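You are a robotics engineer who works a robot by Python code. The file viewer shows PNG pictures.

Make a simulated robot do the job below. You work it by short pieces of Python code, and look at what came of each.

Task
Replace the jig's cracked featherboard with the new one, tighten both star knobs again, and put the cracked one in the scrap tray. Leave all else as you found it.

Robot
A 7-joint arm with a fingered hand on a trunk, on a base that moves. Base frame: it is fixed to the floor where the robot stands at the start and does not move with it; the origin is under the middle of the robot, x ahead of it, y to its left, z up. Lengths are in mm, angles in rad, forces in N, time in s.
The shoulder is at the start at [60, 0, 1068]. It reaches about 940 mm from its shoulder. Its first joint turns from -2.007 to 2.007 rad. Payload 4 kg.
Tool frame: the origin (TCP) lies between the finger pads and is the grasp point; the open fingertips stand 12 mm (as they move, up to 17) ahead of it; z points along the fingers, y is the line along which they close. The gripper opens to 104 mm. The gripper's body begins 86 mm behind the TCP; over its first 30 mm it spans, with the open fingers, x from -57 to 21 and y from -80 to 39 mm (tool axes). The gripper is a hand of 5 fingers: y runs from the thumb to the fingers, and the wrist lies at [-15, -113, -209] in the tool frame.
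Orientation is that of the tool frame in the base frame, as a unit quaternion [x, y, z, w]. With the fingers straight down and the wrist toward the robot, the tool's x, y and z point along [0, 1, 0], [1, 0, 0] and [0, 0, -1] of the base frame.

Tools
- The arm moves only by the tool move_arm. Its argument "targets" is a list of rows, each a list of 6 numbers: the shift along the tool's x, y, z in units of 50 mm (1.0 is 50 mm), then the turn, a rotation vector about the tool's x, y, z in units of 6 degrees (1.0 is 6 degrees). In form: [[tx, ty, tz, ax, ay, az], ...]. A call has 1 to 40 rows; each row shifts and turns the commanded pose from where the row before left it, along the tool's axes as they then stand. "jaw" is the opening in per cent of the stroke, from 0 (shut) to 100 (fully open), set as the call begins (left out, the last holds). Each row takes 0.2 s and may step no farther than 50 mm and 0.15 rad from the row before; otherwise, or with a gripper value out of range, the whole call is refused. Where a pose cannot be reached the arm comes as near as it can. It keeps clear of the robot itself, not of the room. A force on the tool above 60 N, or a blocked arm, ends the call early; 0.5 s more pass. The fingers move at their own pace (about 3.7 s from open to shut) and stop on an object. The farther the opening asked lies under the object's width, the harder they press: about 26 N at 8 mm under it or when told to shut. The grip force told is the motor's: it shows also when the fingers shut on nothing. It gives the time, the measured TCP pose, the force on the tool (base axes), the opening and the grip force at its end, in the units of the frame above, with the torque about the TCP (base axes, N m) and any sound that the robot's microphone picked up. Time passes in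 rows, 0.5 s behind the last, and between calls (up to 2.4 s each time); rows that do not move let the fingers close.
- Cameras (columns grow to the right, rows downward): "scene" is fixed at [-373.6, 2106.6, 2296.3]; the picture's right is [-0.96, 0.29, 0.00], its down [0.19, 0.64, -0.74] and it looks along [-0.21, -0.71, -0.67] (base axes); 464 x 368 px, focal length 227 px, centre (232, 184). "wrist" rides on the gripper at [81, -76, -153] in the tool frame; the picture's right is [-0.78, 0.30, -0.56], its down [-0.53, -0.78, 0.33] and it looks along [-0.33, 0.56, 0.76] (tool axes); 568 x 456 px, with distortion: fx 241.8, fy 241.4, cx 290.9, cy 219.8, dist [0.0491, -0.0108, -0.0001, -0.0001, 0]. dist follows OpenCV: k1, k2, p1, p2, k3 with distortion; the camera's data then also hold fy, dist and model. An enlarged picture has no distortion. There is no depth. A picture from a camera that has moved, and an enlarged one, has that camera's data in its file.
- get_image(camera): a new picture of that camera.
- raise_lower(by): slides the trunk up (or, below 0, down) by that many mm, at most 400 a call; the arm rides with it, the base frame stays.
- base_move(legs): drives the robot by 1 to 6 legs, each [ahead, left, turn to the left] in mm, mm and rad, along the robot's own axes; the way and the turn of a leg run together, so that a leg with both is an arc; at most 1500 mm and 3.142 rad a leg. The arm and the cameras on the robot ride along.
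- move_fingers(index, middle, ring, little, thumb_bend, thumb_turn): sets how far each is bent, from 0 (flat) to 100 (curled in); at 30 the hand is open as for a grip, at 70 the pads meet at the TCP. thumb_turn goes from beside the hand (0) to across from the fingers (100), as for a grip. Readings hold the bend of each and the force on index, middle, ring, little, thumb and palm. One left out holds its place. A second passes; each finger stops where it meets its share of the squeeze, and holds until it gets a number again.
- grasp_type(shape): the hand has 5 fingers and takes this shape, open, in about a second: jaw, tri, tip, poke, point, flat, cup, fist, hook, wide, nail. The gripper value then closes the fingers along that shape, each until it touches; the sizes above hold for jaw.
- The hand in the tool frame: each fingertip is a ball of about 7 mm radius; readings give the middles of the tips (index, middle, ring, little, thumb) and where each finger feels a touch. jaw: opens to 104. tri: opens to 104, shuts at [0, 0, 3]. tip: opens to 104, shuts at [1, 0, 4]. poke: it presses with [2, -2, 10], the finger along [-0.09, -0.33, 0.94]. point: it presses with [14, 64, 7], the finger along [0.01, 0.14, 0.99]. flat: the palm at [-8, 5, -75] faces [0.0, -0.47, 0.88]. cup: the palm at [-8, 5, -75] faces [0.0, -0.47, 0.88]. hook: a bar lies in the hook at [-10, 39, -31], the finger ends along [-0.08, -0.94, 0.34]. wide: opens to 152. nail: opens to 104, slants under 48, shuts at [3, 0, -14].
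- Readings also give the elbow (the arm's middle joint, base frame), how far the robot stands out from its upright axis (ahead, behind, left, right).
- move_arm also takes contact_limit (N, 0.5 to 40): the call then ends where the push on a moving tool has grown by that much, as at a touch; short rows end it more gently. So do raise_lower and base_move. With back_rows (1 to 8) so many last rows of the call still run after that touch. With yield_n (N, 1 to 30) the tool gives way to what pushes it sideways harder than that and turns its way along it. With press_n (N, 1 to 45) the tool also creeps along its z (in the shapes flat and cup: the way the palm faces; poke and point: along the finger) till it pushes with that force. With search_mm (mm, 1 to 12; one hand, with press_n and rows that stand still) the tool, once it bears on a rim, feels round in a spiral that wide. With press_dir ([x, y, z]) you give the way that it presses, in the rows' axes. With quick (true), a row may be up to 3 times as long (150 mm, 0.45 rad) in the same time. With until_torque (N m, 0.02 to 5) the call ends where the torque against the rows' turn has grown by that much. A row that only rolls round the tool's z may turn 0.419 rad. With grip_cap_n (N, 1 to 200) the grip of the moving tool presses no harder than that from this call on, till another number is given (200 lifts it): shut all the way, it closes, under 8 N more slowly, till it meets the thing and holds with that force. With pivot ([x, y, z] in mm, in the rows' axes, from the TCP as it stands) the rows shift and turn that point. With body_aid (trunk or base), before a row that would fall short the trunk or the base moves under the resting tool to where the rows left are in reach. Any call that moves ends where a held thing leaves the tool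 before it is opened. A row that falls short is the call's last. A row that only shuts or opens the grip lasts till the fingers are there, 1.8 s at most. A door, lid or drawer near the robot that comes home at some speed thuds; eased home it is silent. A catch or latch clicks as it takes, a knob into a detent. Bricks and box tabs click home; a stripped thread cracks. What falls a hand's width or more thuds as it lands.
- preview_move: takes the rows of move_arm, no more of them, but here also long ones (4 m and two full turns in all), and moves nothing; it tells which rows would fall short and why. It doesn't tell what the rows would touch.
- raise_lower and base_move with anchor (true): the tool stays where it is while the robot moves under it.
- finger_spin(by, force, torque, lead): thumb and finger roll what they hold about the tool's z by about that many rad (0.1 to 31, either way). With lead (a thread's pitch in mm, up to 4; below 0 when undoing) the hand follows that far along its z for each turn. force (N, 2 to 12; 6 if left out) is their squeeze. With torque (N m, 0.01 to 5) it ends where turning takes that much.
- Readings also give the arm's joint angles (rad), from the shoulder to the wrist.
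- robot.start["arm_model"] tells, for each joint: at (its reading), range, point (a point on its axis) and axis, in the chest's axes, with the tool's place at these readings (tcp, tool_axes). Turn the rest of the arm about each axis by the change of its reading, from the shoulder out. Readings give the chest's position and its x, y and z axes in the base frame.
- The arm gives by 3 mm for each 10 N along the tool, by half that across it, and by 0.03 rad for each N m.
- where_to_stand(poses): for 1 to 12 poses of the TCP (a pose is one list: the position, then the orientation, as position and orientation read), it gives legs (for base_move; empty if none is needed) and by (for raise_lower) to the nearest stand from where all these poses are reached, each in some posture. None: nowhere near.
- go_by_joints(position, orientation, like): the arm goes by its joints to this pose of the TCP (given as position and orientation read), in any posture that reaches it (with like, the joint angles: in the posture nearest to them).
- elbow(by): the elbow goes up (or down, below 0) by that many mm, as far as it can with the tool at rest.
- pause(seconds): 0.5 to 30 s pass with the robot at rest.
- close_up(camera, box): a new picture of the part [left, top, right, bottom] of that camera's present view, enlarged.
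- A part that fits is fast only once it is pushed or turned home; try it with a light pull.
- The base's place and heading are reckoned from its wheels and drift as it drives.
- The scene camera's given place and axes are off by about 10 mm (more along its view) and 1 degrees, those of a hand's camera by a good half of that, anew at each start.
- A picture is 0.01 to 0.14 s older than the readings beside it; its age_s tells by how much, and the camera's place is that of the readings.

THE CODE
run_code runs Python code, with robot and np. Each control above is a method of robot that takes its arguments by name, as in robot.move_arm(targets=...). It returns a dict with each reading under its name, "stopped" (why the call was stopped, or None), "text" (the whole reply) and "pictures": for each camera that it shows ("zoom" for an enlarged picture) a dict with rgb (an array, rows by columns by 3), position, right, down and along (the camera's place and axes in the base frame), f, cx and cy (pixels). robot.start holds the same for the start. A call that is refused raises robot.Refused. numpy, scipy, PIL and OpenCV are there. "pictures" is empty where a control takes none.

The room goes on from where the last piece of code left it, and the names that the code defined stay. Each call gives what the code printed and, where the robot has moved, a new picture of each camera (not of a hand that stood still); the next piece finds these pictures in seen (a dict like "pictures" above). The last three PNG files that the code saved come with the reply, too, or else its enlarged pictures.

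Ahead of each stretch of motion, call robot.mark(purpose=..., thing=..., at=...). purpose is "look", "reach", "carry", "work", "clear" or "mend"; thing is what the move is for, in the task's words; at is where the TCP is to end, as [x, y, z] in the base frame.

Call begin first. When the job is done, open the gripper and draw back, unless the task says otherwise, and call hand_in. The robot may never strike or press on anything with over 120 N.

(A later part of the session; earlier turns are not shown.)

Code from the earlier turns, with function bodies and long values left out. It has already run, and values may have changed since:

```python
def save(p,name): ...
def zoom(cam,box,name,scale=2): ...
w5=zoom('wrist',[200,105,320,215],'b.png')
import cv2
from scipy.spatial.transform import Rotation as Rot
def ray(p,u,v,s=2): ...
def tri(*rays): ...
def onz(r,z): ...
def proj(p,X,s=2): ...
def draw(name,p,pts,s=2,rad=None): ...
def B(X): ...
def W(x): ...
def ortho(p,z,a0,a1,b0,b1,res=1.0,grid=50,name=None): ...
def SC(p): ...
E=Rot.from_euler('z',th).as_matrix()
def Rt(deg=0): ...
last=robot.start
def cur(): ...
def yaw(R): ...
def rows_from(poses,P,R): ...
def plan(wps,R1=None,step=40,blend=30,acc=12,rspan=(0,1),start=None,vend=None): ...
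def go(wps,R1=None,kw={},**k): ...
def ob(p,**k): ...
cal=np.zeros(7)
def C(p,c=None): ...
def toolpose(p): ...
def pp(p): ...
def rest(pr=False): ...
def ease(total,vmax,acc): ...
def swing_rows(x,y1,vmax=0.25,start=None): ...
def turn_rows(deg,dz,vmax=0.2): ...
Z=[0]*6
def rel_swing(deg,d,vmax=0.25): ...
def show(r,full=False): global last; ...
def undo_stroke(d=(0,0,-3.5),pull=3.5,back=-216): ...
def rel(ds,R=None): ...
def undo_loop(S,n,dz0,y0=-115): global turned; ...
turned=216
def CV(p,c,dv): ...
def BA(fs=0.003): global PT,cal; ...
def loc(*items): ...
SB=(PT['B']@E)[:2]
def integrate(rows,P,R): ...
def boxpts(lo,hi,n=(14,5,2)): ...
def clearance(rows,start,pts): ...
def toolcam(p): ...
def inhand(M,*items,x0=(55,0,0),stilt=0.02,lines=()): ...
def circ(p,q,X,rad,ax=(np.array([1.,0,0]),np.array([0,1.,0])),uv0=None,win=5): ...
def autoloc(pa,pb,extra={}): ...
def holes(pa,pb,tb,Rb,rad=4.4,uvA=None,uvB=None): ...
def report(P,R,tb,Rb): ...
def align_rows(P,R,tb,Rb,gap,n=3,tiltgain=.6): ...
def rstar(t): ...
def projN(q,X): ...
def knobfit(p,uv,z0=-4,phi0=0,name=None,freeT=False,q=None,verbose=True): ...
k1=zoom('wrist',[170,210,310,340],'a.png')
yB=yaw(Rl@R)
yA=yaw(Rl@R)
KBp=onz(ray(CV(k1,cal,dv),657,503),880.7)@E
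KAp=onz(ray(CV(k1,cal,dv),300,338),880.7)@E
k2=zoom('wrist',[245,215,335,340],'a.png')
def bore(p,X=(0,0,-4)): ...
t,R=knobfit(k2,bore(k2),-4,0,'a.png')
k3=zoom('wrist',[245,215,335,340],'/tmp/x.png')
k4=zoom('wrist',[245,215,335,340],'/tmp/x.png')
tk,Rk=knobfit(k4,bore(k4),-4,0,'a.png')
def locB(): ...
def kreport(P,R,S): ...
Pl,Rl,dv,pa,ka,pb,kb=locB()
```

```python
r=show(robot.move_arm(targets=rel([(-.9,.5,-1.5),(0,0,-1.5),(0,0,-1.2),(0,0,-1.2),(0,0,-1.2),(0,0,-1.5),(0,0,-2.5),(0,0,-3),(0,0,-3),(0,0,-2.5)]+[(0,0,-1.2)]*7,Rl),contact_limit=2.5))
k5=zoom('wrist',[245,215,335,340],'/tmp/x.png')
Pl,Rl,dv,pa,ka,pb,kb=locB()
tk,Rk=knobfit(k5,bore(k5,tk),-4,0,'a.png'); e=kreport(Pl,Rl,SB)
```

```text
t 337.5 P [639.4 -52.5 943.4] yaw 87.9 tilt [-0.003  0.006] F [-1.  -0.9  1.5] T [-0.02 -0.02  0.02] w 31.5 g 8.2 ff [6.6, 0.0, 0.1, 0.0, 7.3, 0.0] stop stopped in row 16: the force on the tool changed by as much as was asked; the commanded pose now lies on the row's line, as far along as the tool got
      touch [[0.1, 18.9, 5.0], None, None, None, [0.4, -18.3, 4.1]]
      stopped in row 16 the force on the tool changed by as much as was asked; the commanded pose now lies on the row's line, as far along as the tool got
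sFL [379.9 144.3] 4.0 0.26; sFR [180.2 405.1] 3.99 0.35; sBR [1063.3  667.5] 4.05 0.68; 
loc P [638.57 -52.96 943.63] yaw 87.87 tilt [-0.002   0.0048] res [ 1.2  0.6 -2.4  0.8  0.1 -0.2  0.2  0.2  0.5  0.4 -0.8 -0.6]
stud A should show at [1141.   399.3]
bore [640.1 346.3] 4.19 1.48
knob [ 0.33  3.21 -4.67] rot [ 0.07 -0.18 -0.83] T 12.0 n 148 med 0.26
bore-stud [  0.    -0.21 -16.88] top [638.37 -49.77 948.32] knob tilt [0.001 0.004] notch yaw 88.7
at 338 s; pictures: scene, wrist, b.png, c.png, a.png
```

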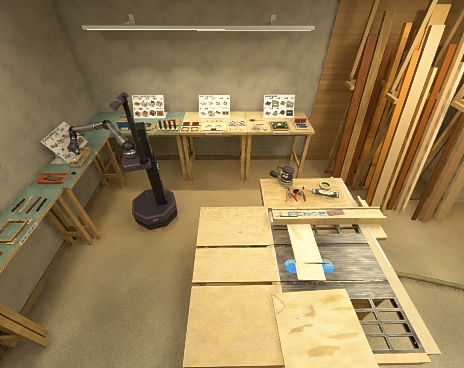

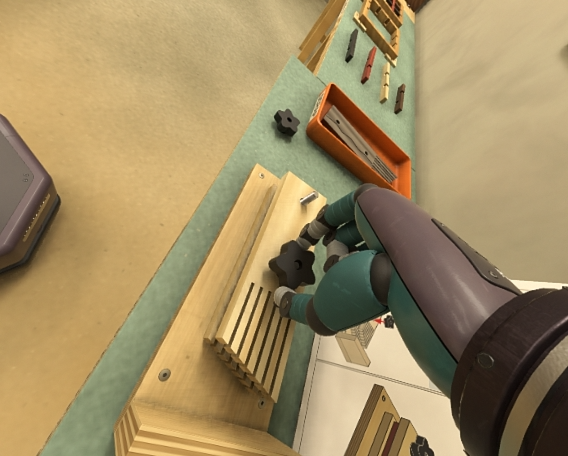

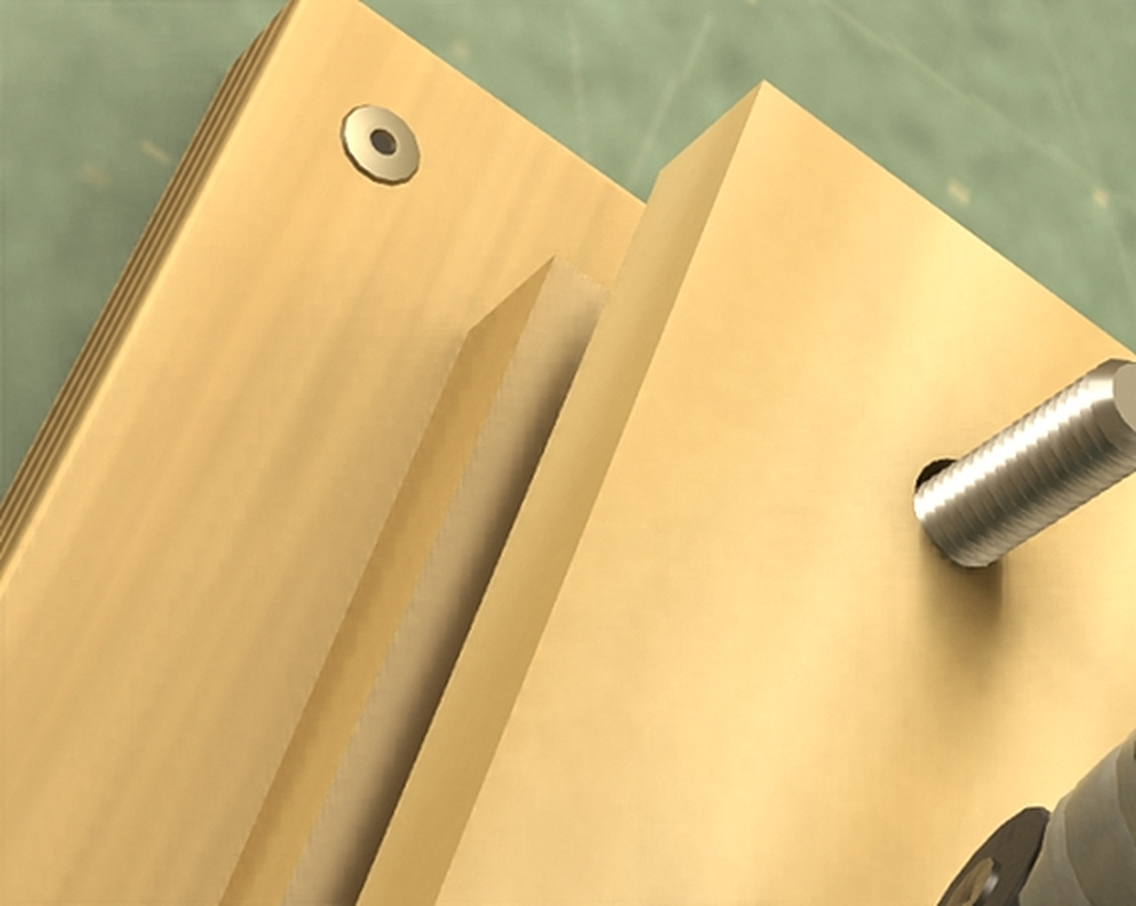

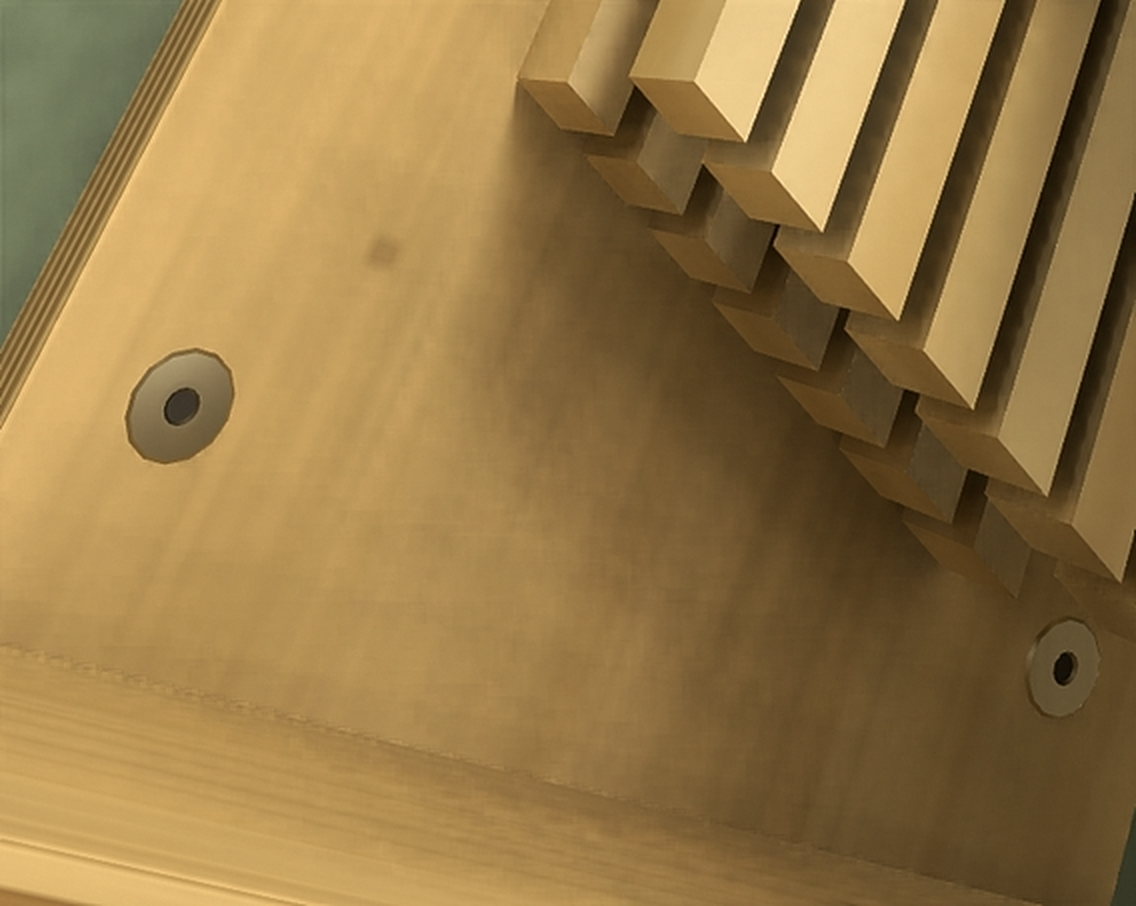

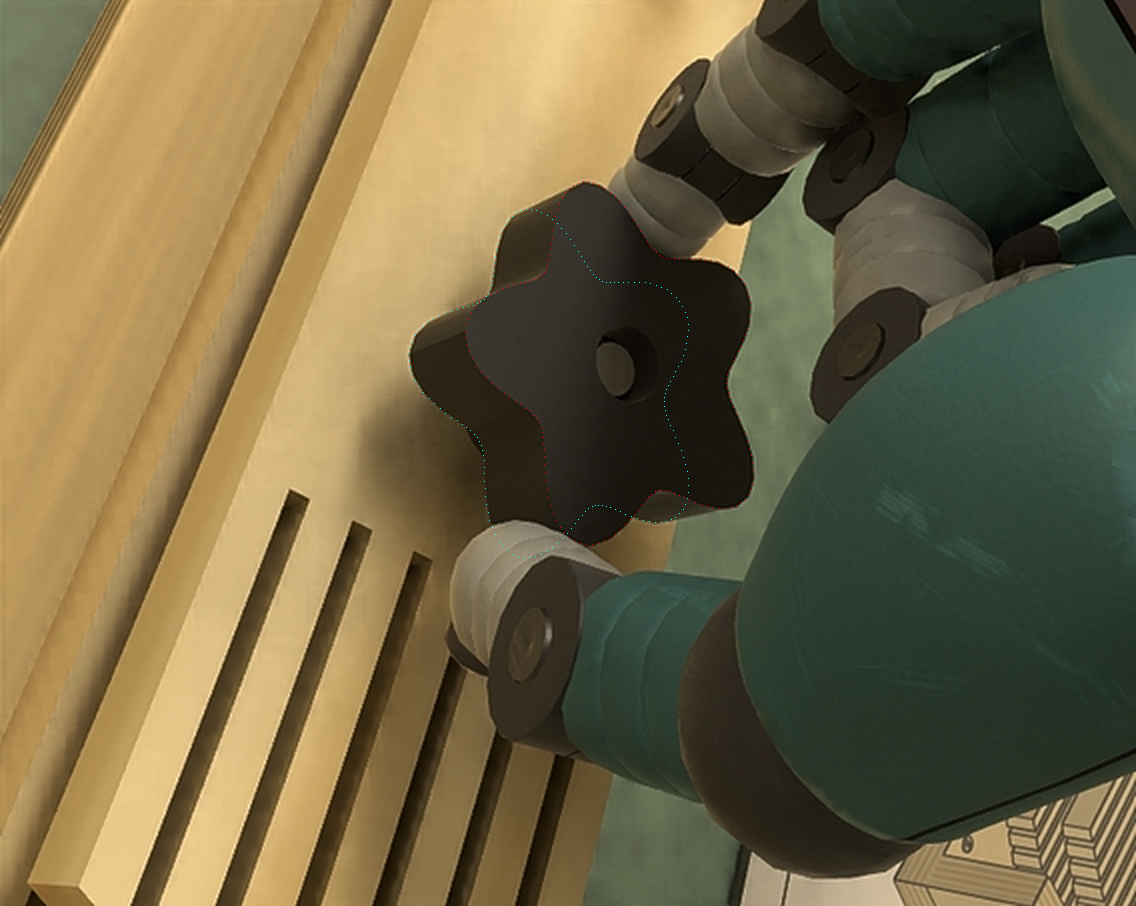

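```python
def pivot_rows(deg,dz,piv,vmax=.2):
    f=ease(np.radians(deg),vmax,.07); piv=np.array([piv[0],piv[1],0.]); poses=[]
    for g in f:
        R=Rot.from_euler('z',-deg*g,degrees=True).as_matrix(); poses.append((piv-R@piv+[0,0,-dz*g],R))
    return rows_from(poses,np.zeros(3),np.eye(3))
def kstate(name='a.png',X=None,phi0=0):
    global tk,Rk
    p=zoom('wrist',[245,215,335,340],name); q=toolcam(p); X=tk if X is None else np.array(X,float)
    t,R=knobfit(p,proj(q,X),X[2],phi0,verbose=False)
    tk,Rk=knobfit(p,proj(q,t),t[2],np.degrees(Rot.from_matrix(R).as_rotvec()[2]),name)
    P,R=toolpose(p); print('   knob top',B(P+R@tk),'notch yaw %.1f'%yaw(R@Rk)); return p
robot.mark(purpose='work',thing='star knob',at=W([*SB,939]).tolist())
r=show(robot.move_arm(targets=pivot_rows(-216,-1.2,tk),until_torque=0.25)); print(last['fingertips'])
p=kstate(); zoom('wrist',[280,248,315,280],'b.png');
```

```text
t 342.3 P [641.5 -47.8 942.8] yaw -127.8 tilt [ 0.004 -0.003] F [ 2.2 -0.7  3.2] T [-0.    0.01  0.06] w 30.6 g 7.9 ff [8.9, 0.0, 0.0, 0.0, 7.5, 0.0] stop None
      touch [[-1.0, 17.5, 4.2], None, None, None, [-0.9, -17.9, 3.6]]
[[1.7, 21.8, 4.5], [-8.6, -3.7, -58.2], [-25.1, -4.2, -64.4], [-36.6, -4.4, -69.5], [0.5, -22.2, 3.0]]
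knob [ 0.09  3.17 -5.54] rot [-0.22 -0.39 -4.3 ] T 12.0 n 133 med 0.27
   knob top [639.2 -49.9 946.4] notch yaw -123.6
at 342 s; pictures: scene, wrist, a.png, b.png
```

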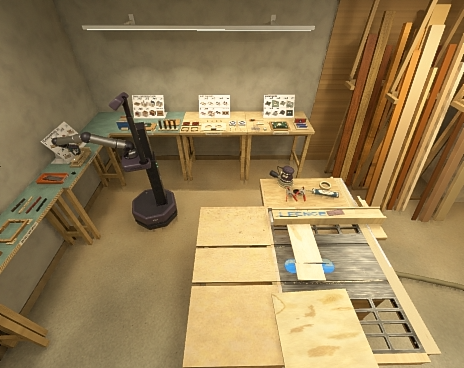

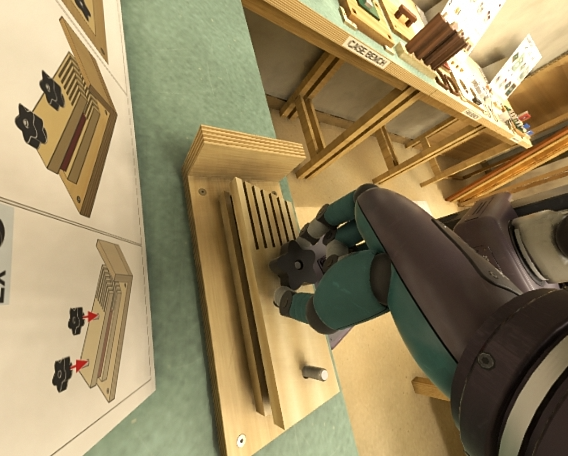

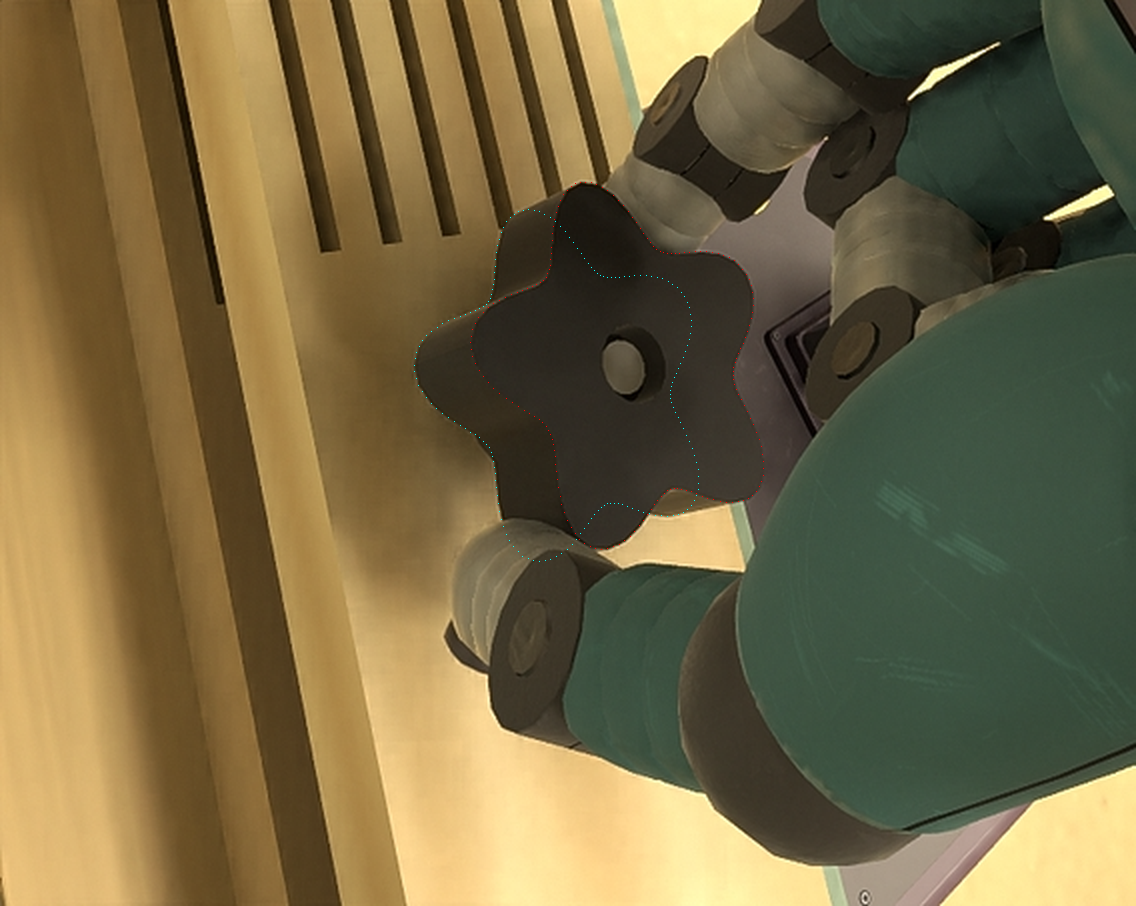

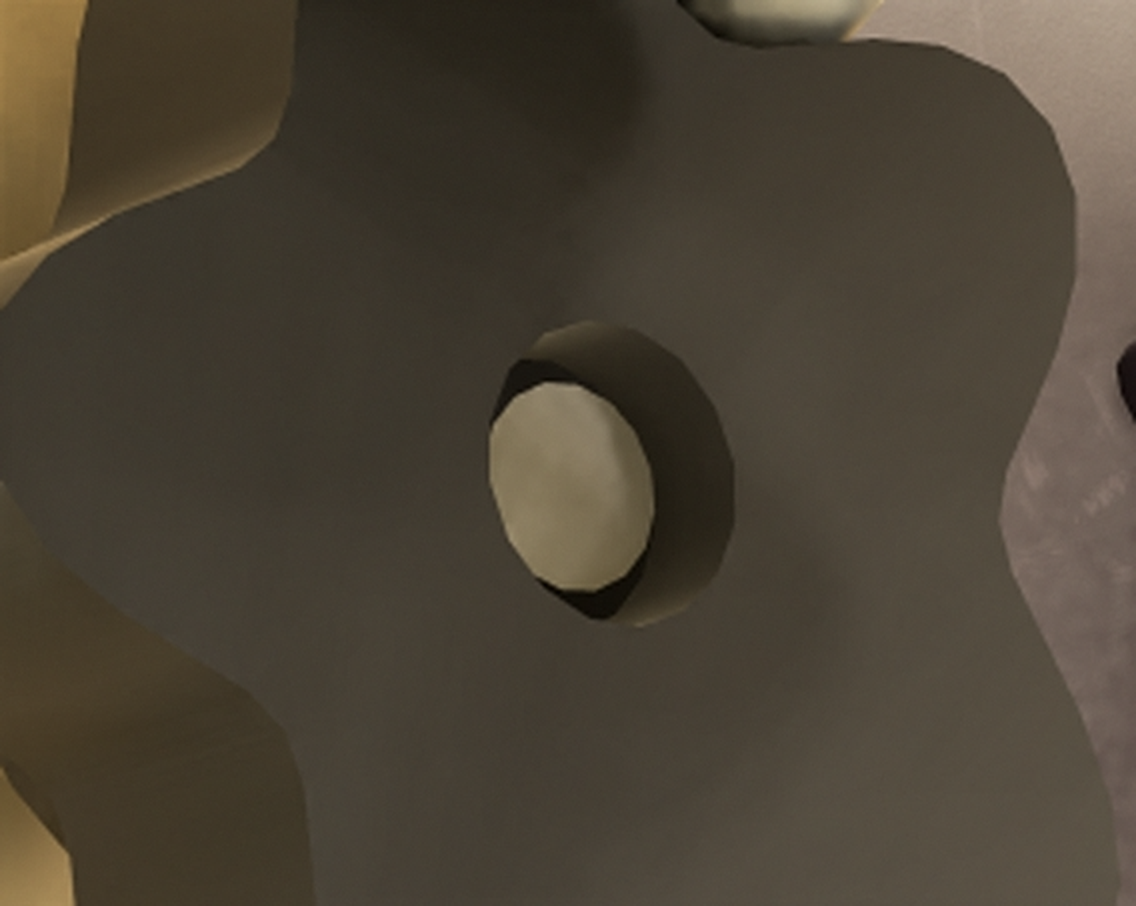

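```python
def regrip(back=216,cap=8,jaw=20,bias=0):
    """open, swing back by whole lobes, centred on the knob as last measured, and pinch"""
    P,R=rest(); y0=yaw(R); y1=yaw(R@Rk)+back+bias
    d=(R@tk-Rt(y1)@np.array([0,1.,-4.3]))@E
    r=show(robot.move_arm(targets=[Z]+rel_swing(y1-y0,d),jaw=50))
    if r['stopped']: return False
    kstate('/tmp/x.png',(0,1,-4.3))
    if abs(tk[0])>3.5 or abs(tk[1]-1)>4 or not -8<tk[2]<-1: print('off centre'); return False
    c=np.array([tk[0],tk[1]-1,tk[2]+4.3])*.6
    rows=[[*map(float,c/50),0,0,0],Z,Z] if np.linalg.norm(c)>.9 else [Z]
    global piv; piv=tk-(c if len(rows)>1 else 0)
    r=show(robot.move_arm(targets=rows,jaw=jaw,grip_cap_n=cap))
    return not r['stopped']
def run_down(n):
    for i in range(n):
        if not regrip(): return 'regrip'
        r=show(robot.move_arm(targets=pivot_rows(-216,-.75,piv),until_torque=0.2))
        kstate('a.png',piv,-3)
        if r['stopped']: return 'stopped'
    return 'done'
print(run_down(2))
```

```text
t 348.3 P [638.8 -49.7 943.3] yaw 92.5 tilt [-0.003  0.006] F [0.2 0.2 0.3] T [-0.01 -0.02  0.  ] w 53.0 g 0.0 ff [0.0, 0.0, 0.0, 0.1, 0.1, 0.0] stop None
knob [-0.67  0.59 -3.97] rot [ 0.15 -0.26  0.39] T 12.0 n 159 med 0.26
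   knob top [639.2 -48.9 948.1] notch yaw 92.0
t 349.7 P [637.9 -50.3 943.7] yaw 92.4 tilt [-0.003  0.004] F [ 0.2 -0.8  0.2] T [ 0.05 -0.04 -0.02] w 31.0 g 3.8 ff [2.9, 0.1, 0.0, 0.1, 3.7, 0.0] stop None
      touch [[2.9, 15.9, 4.1], None, None, None, [-0.5, -20.4, 2.0]]
t 354.8 P [641.1 -47.7 942.7] yaw -123.8 tilt [-0.004 -0.001] F [ 3.  -1.4  0. ] T [-0.   -0.03  0.06] w 32.1 g 5.9 ff [5.4, 0.0, 0.0, 0.0, 3.5, 0.1] stop None
      touch [[-1.8, 17.1, 4.1], None, None, None, [-1.0, -18.5, 2.1]]
knob [-1.11  1.34 -4.5 ] rot [-0.01  0.05 -6.99] T 12.0 n 128 med 0.26
   knob top [640.  -49.6 946.8] notch yaw -116.8
t 360.1 P [638.2 -50.8 943.9] yaw 99.3 tilt [-0.008  0.008] F [ 0.4  0.8 -0.6] T [-0.02  0.04  0.  ] w 52.5 g 0.2 ff [0.0, 0.0, 0.0, 0.0, 0.0, 0.1] stop None
knob [-1.    1.39 -3.43] rot [ 0.46 -0.33  0.05] T 12.0 n 157 med 0.25
   knob top [637.8 -49.8 946.9] notch yaw 99.2
t 361.5 P [638.7 -50.7 943.7] yaw 99.0 tilt [-0.008  0.007] F [ 0.3 -0.2  0.2] T [-0.   -0.03 -0.06] w 32.4 g 7.3 ff [4.2, 0.0, 0.0, 0.0, 4.7, 0.0] stop None
      touch [[2.8, 17.1, 3.8], None, None, None, [-1.1, -19.9, 2.8]]
t 366.6 P [639.8 -48.2 942.9] yaw -117.1 tilt [-0.004 -0.002] F [ 5.1 -2.2 -0.3] T [-0.01 -0.03  0.05] w 28.3 g 7.7 ff [8.4, 0.0, 0.0, 0.0, 7.6, 0.1] stop None
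      touch [[-2.2, 16.0, 3.9], None, None, None, [-0.4, -19.3, 2.5]]
knob [-0.87  1.33 -3.72] rot [ 0.19  0.06 -7.63] T 12.0 n 142 med 0.26
   knob top [639.3 -49.9 946.6] notch yaw -109.5
done
at 367 s; pictures: scene, wrist, x.png, a.png
```

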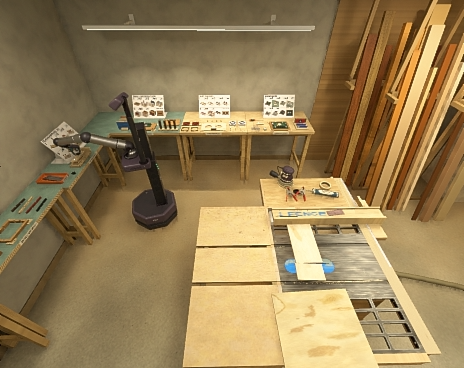

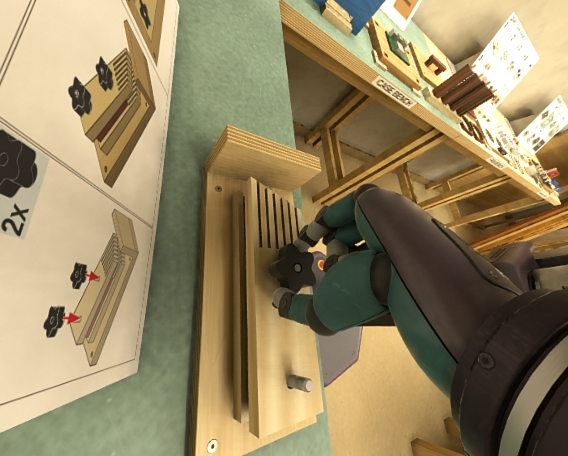

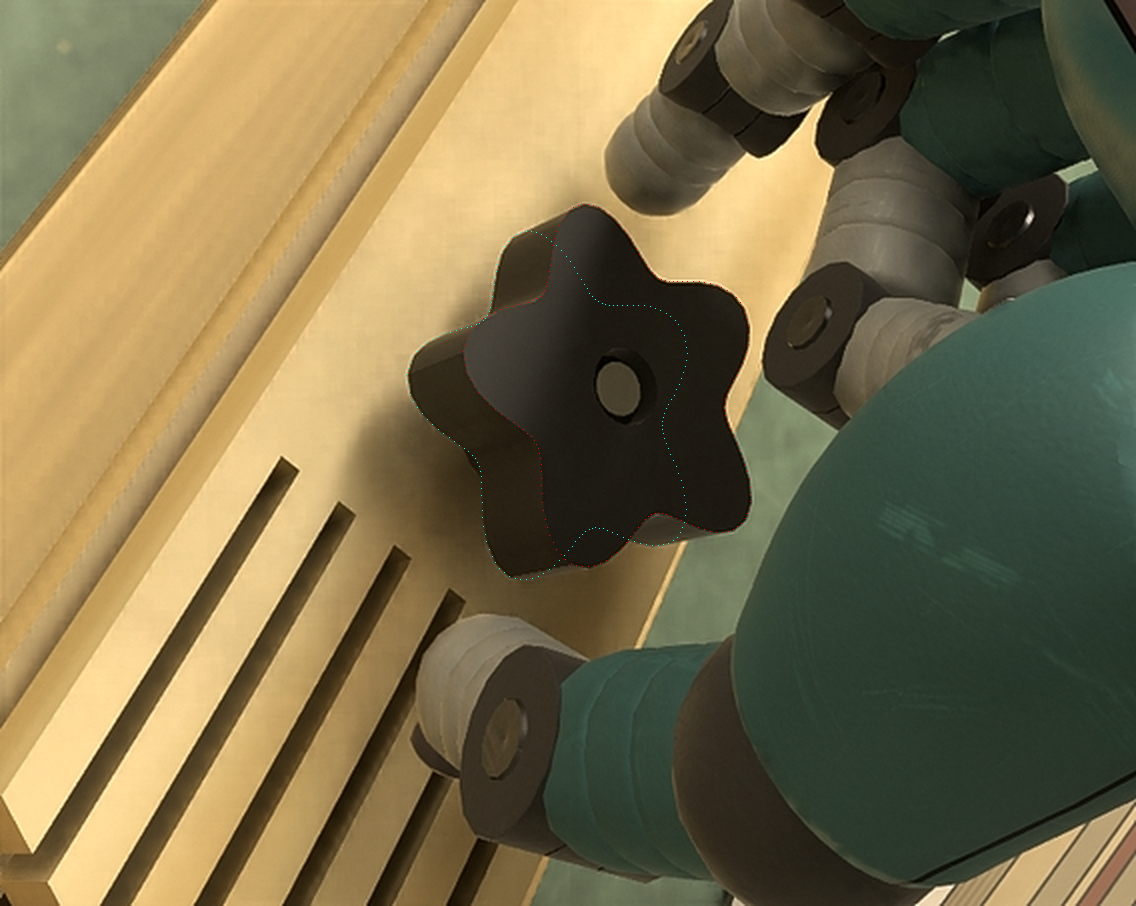

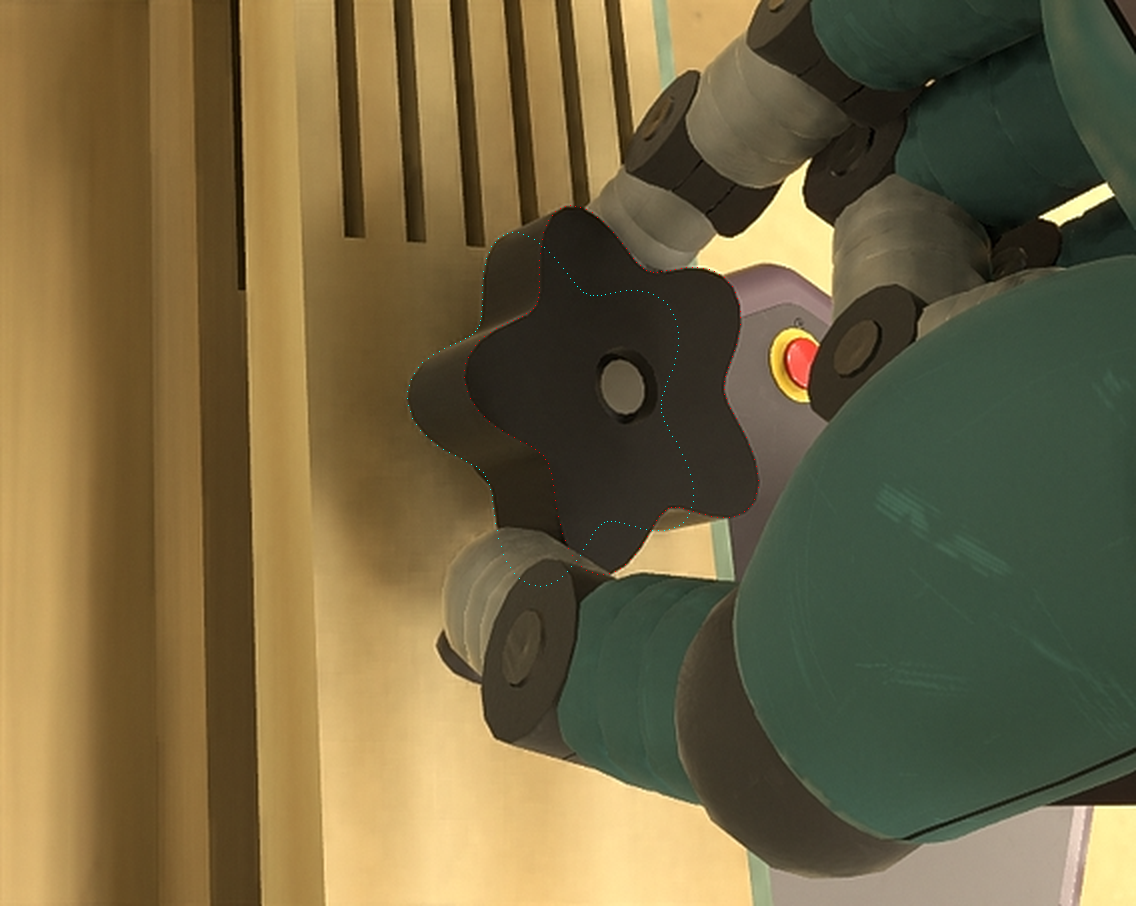

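```python
def run_down(n,yend=-128):
    global turned
    for i in range(n):
        if not regrip(cap=10): return 'regrip'
        y0=yaw(cur()[1]); deg=yend-y0
        r=show(robot.move_arm(targets=pivot_rows(deg,deg/360*1.25-.3,piv),until_torque=0.2))
        kstate('a.png',piv,-5); turned+=y0-yaw(cur()[1]@Rk); print('   turned',round(turned))
        if r['stopped']: return 'stopped'
    return 'done'
turned=630
print(run_down(3))
```

```text
t 372.7 P [638.7 -49.5 942.1] yaw 107.1 tilt [-0.001  0.01 ] F [ 0.2 -0.4  0.4] T [0.01 0.   0.01] w 52.7 g 0.0 ff [0.1, 0.1, 0.0, 0.0, 0.1, 0.0] stop None
knob [ 0.31  0.5  -3.38] rot [0.34 0.06 0.29] T 12.0 n 155 med 0.25
   knob top [638.1 -50.4 946.1] notch yaw 106.7
t 374.1 P [639.1 -49.9 941.7] yaw 107.0 tilt [-0.     0.008] F [ 0.6 -0.8 -0. ] T [-0.02 -0.03  0.  ] w 30.3 g 9.9 ff [8.6, 0.0, 0.0, 0.1, 10.0, 0.1] stop None
      touch [[-0.3, 14.7, 4.5], None, None, None, [0.7, -19.4, 3.0]]
t 380.2 P [638.7 -48.8 941.1] yaw -127.8 tilt [-0.002  0.   ] F [-1.2  4.3  1.5] T [-0.    0.04  0.02] w 30.3 g 10.3 ff [9.2, 0.1, 0.0, 0.0, 10.0, 0.1] stop None
      touch [[0.2, 15.9, 3.0], None, None, None, [-0.8, -20.5, 3.3]]
knob [-0.01  1.29 -4.52] rot [-0.03 -0.17 -1.89] T 12.0 n 129 med 0.27
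   knob top [638.7 -49.  944.9] notch yaw -126.0
   turned 863
t 385.5 P [638.1 -52.6 941.4] yaw 89.8 tilt [-0.001  0.006] F [-0.5  0.4 -0.3] T [ 0.01 -0.01  0.  ] w 52.6 g 0.1 ff [0.0, 0.0, 0.0, 0.0, 0.0, 0.0] stop None
knob [-0.16  3.12 -4.68] rot [-0.03 -0.31 -0.3 ] T 12.0 n 148 med 0.28
   knob top [637.7 -49.7 945.1] notch yaw 90.1
t 387.4 P [638.4 -51.8 941.3] yaw 89.8 tilt [-0.003  0.004] F [ 0.2 -0.8  0.2] T [-0.01  0.02 -0.02] w 29.8 g 5.4 ff [3.6, 0.1, 0.0, 0.0, 5.2, 0.0] stop None
      touch [[0.5, 15.9, 4.2], None, None, None, [-0.2, -19.7, 3.3]]
t 392.3 P [639.  -45.1 939. ] yaw -128.0 tilt [-0.004  0.003] F [ 2.8 -2.9  2.2] T [ 0.   -0.01  0.02] w 27.2 g 9.6 ff [11.3, 0.1, 0.0, 0.1, 9.5, 0.0] stop None
      touch [[-1.2, 17.8, 3.5], None, None, None, [1.5, -18.4, 3.3]]
knob [ 0.88  2.93 -4.76] rot [-0.19 -0.04  1.68] T 12.0 n 128 med 0.26
   knob top [639.3 -49.7 944.7] notch yaw -129.8
   turned 1082
t 397.9 P [637.2 -49.6 940.6] yaw 86.5 tilt [0. 0.] F [ 0.3  0.5 -0.4] T [ 0.02 -0.01  0.01] w 53.0 g 0.1 ff [0.0, 0.0, 0.1, 0.0, 0.1, 0.0] stop None
knob [-0.42  0.77 -4.33] rot [-0.16 -0.2   0.05] T 12.0 n 154 med 0.25
   knob top [637.7 -49.8 945.1] notch yaw 86.5
t 399.3 P [637.5 -49.9 940.5] yaw 86.4 tilt [-0.002  0.002] F [ 0.3 -0.9  0.3] T [-0.    0.01 -0.02] w 29.9 g 5.4 ff [4.1, 0.0, 0.1, 0.0, 4.9, 0.1] stop None
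      touch [[2.2, 16.2, 4.1], None, None, None, [-0.4, -21.0, 4.0]]
t 404.4 P [639.1 -49.8 940.4] yaw -127.9 tilt [-0.002 -0.002] F [ 2.4 -1.4  1.8] T [ 0.01 -0.01 -0.01] w 31.5 g 10.3 ff [7.0, 0.0, 0.0, 0.1, 7.1, 0.1] stop None
      touch [[-0.5, 15.8, 4.6], None, None, None, [-1.1, -19.6, 3.0]]
knob [-0.37  0.65 -5.72] rot [-0.04 -0.1  -4.8 ] T 12.0 n 107 med 0.26
   knob top [638.9 -50.8 943.1] notch yaw -123.2
   turned 1292
done
at 404 s; pictures: scene, wrist, x.png, a.png
```

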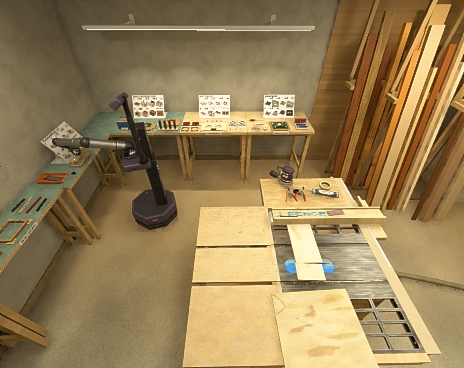

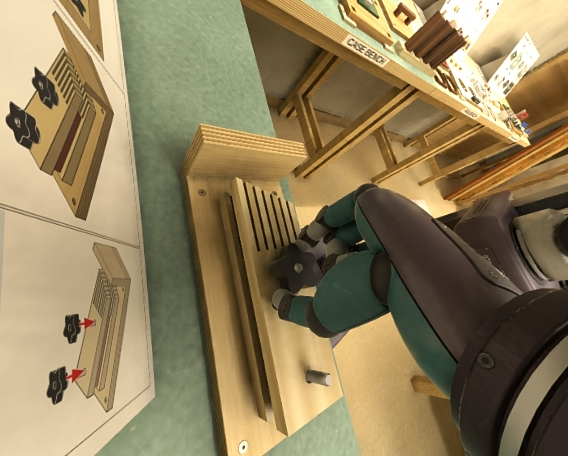

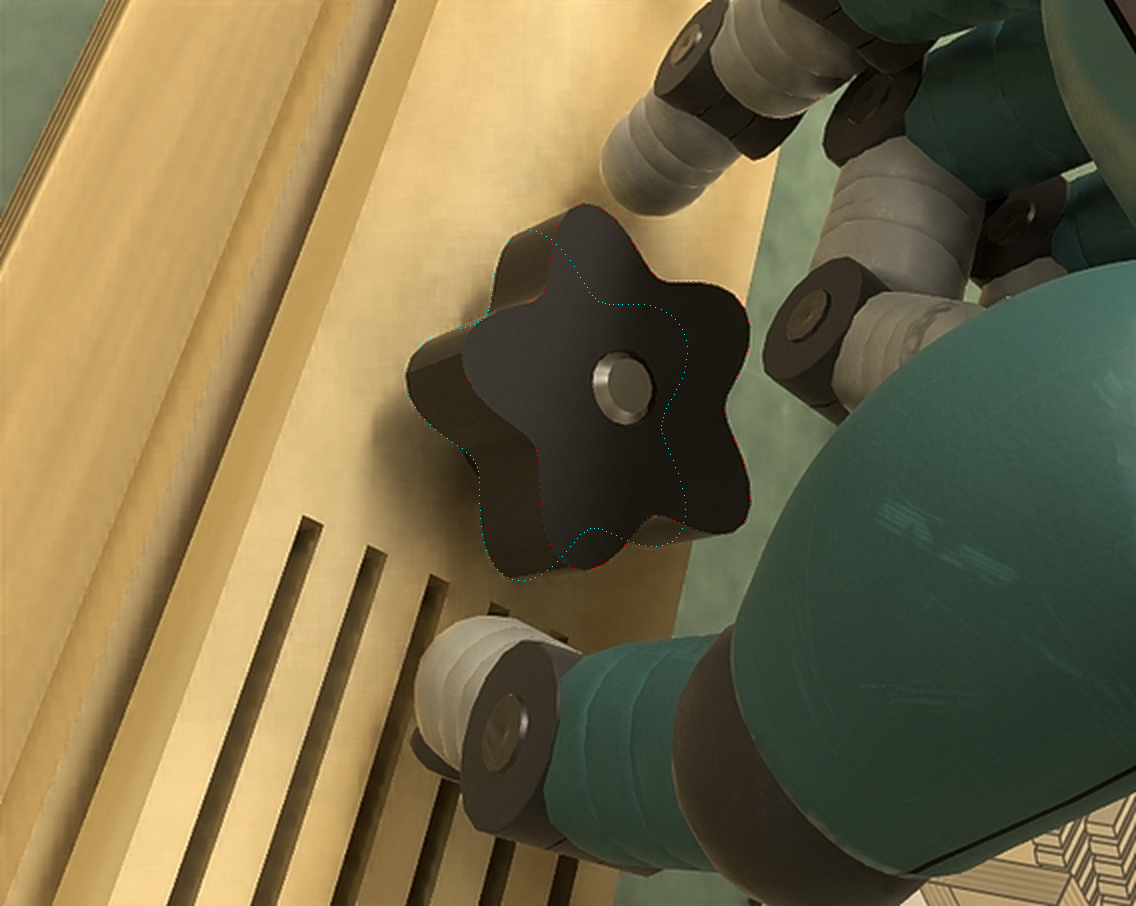

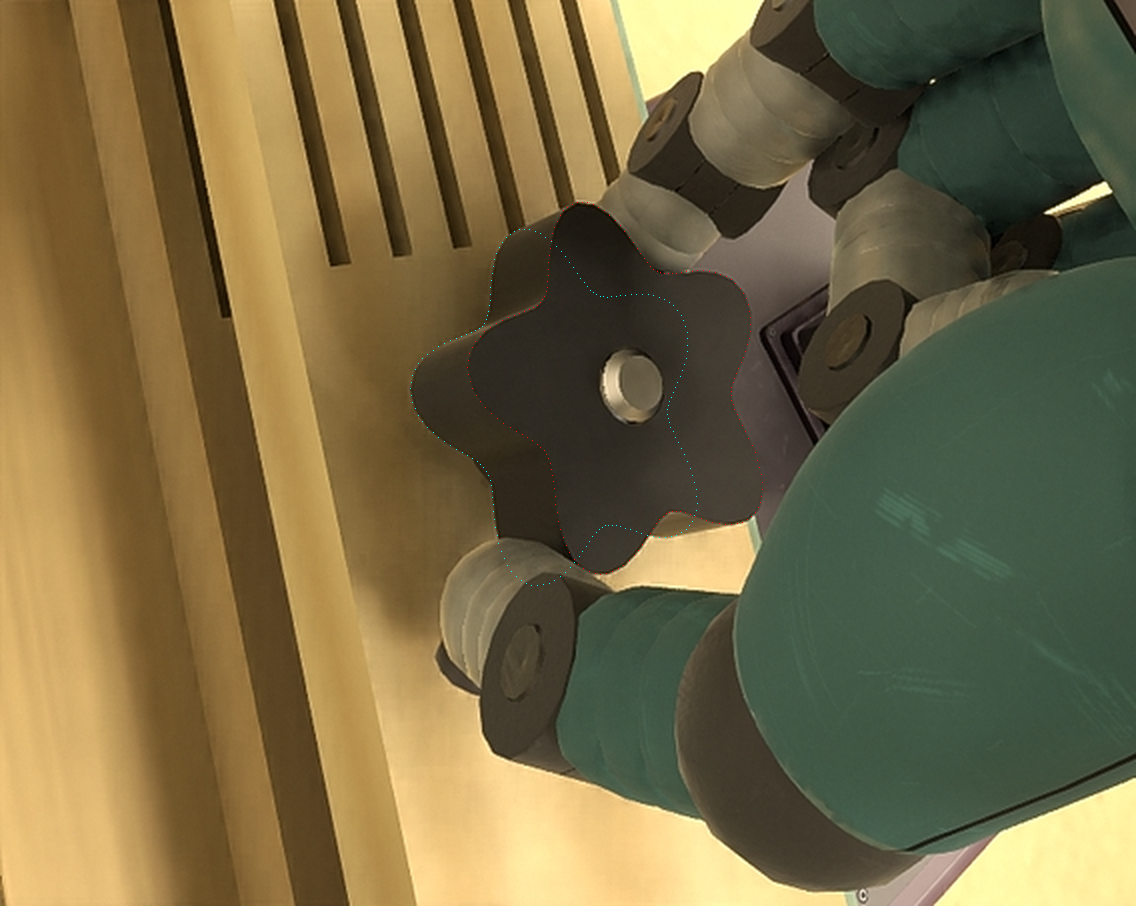

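```python
if regrip(cap=22,jaw=10):
    y0=yaw(cur()[1])
    def fin_rows(steps,piv,dz_per_deg=1.25/360):
        piv=np.array([piv[0],piv[1],0.]); poses=[]
        for g in np.cumsum(steps):
            R=Rot.from_euler('z',g,degrees=True).as_matrix(); poses.append((piv-R@piv+[0,0,dz_per_deg*g],R))
        return rows_from(poses,np.zeros(3),np.eye(3))
    r=show(robot.move_arm(targets=fin_rows([3,7]+[11]*9+[9,7,5]+[3.5]*24,piv),until_torque=0.25)); print(last['fingertips'])
    kstate('a.png',piv,-8); turned+=y0-yaw(cur()[1]@Rk); print('   turned',round(turned))
    zoom('wrist',[280,252,315,284],'b.png')
```

```text
t 409.5 P [639.  -50.1 940.5] yaw 92.7 tilt [-0.001  0.004] F [-0.1  0.7  0.3] T [ 0.    0.02 -0.05] w 52.0 g 0.0 ff [0.1, 0.0, 0.0, 0.0, 0.0, 0.0] stop None
knob [ 0.16  1.45 -4.27] rot [ 0.03 -0.2  -0.25] T 12.0 n 147 med 0.26
   knob top [638.2 -50.7 945.3] notch yaw 92.9
t 411.0 P [639.  -50.9 939.3] yaw 92.5 tilt [-0.003  0.004] F [-0.  -0.4  0.4] T [-0.01 -0.03 -0.02] w 28.3 g 13.6 ff [20.8, 0.0, 0.1, 0.0, 20.8, 0.1] stop None
      touch [[-0.2, 17.0, 4.3], None, None, None, [-1.5, -18.7, 3.2]]
t 420.6 P [639.7 -48.2 939.5] yaw -120.4 tilt [-0.001 -0.006] F [ 4.2 -2.3  0.6] T [ 0.   -0.01  0.23] w 27.2 g 22.0 ff [25.5, 0.1, 0.0, 0.1, 19.9, 0.0] stop None
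      touch [[0.4, 17.4, 3.4], None, None, None, [-1.2, -18.2, 2.7]]
[[1.0, 20.6, 3.9], [-9.3, -2.1, -58.9], [-25.0, -3.7, -66.2], [-36.8, -4.7, -71.2], [0.2, -23.1, 2.5]]
knob [-0.21  2.19 -4.08] rot [ 0.05 -0.21 -7.89] T 12.0 n 138 med 0.28
   knob top [637.9 -48.5 944. ] notch yaw -112.6
   turned 1497
at 421 s; pictures: scene, wrist, x.png, a.png, b.png
```

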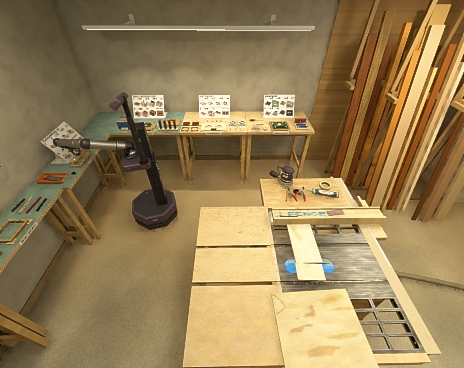

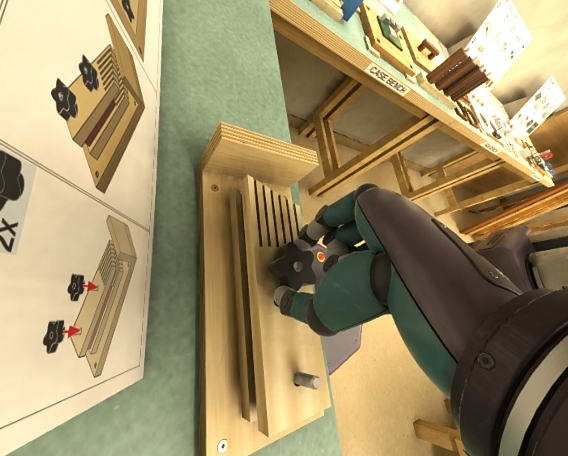

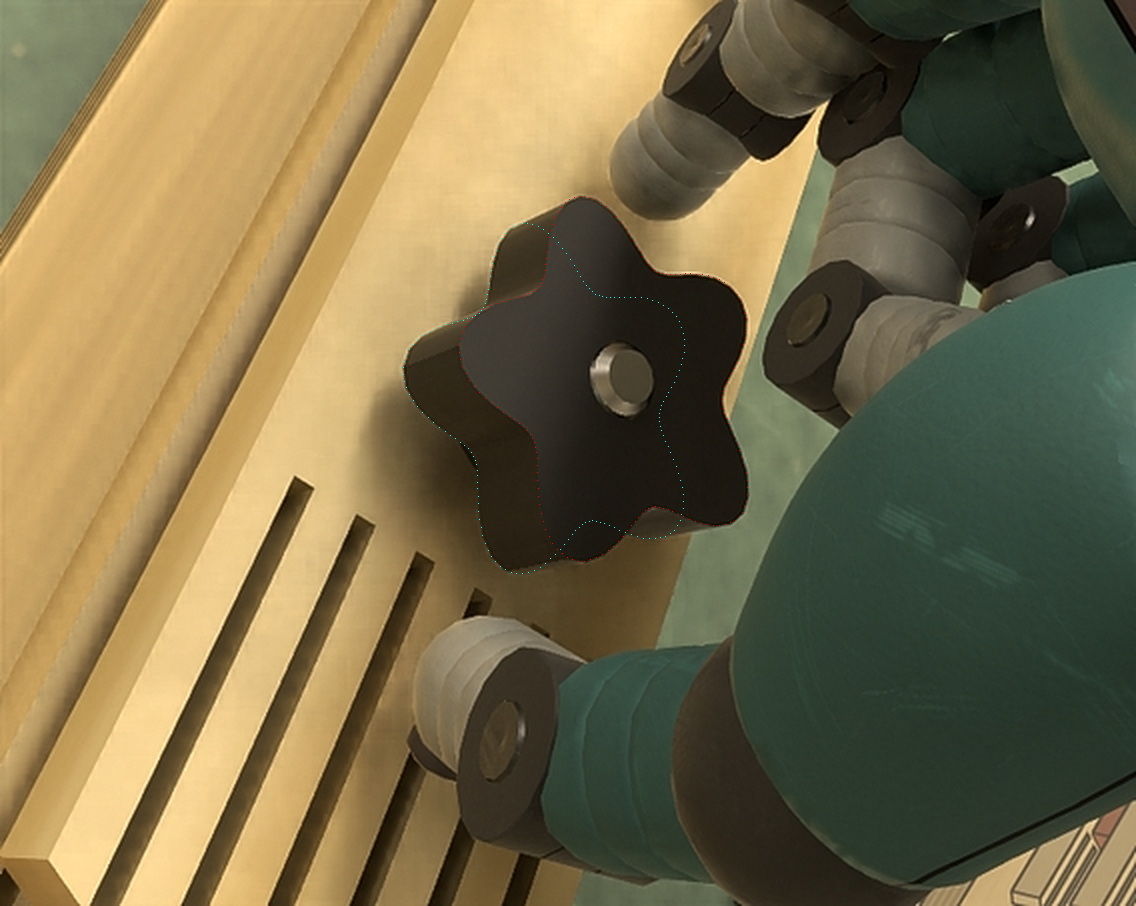

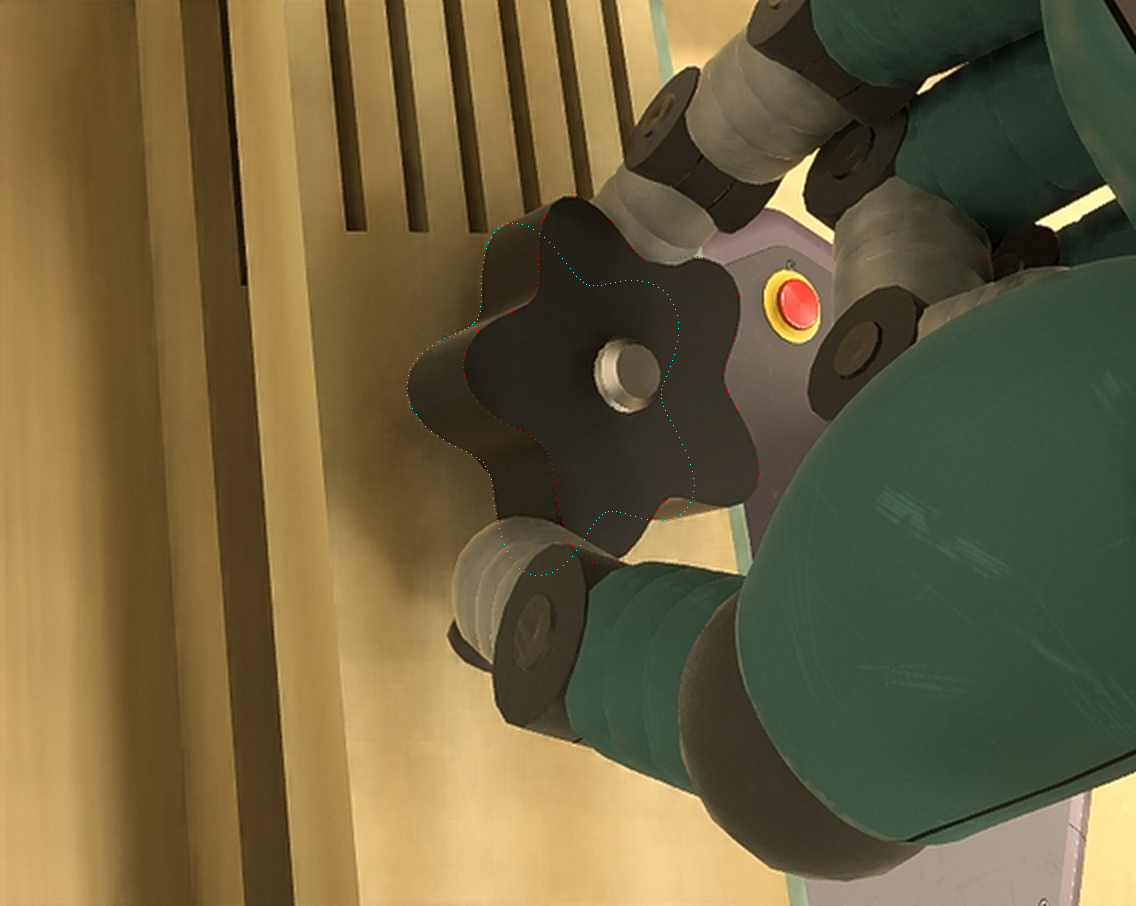

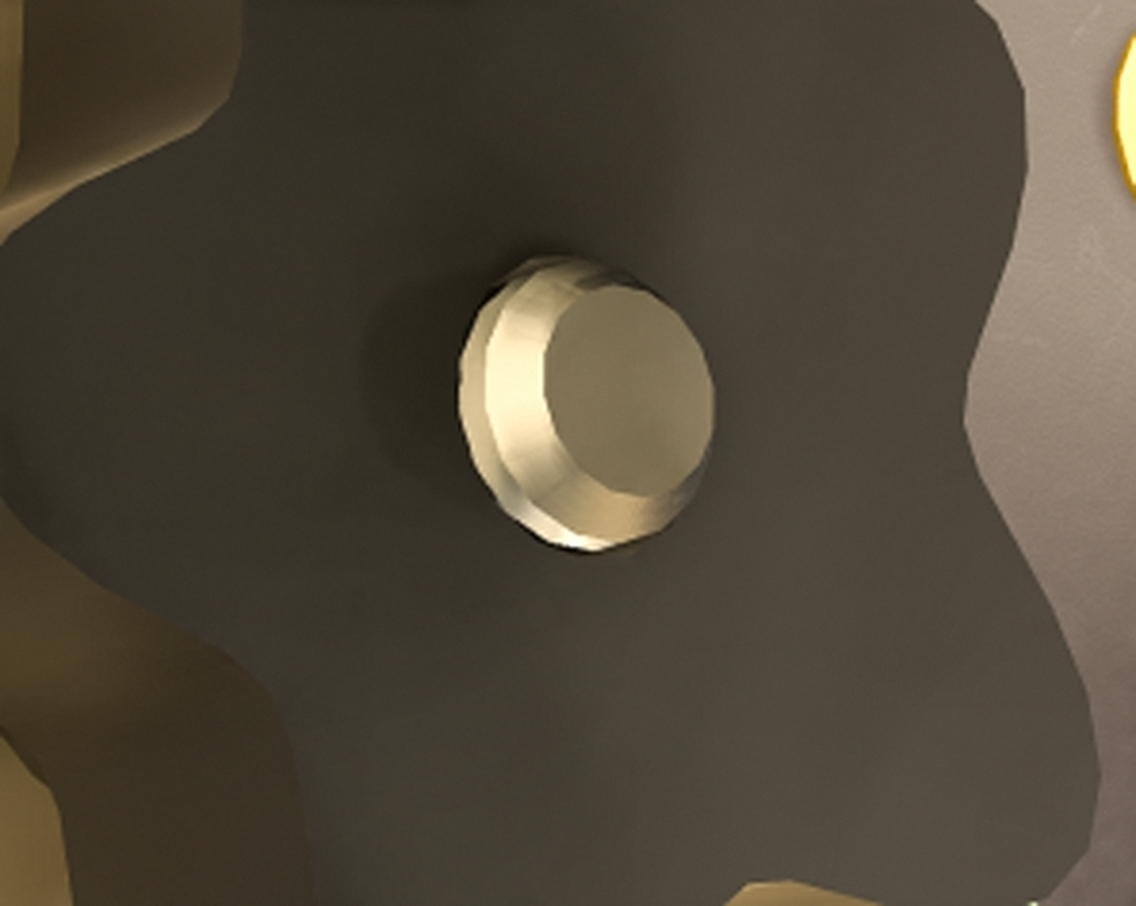

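```python
r=show(robot.move_arm(targets=fin_rows([2]*5,tk)+[Z,Z],until_torque=0.2)); print(last['fingertips'])
kstate('a.png',tk,-12);
```

```text
t 422.1 P [640.8 -49.4 939.7] yaw -130.7 tilt [0. 0.] F [ 3.5 -2.   0.5] T [-0.06 -0.02  0.23] w 26.8 g 22.0 ff [26.0, 0.1, 0.0, 0.0, 19.5, 0.1] stop None
      touch [[0.2, 17.0, 5.1], None, None, None, [-0.6, -18.0, 3.7]]
[[1.0, 20.6, 3.9], [-9.3, -2.1, -58.9], [-25.0, -3.7, -66.2], [-36.8, -4.7, -71.2], [-1.7, -22.7, 2.9]]
knob [-0.56  2.06 -3.82] rot [-0.34  0.01 -9.91] T 12.0 n 97 med 0.27
   knob top [637.3 -49.3 943.3] notch yaw -120.9
at 422 s; pictures: scene, wrist, a.png
```

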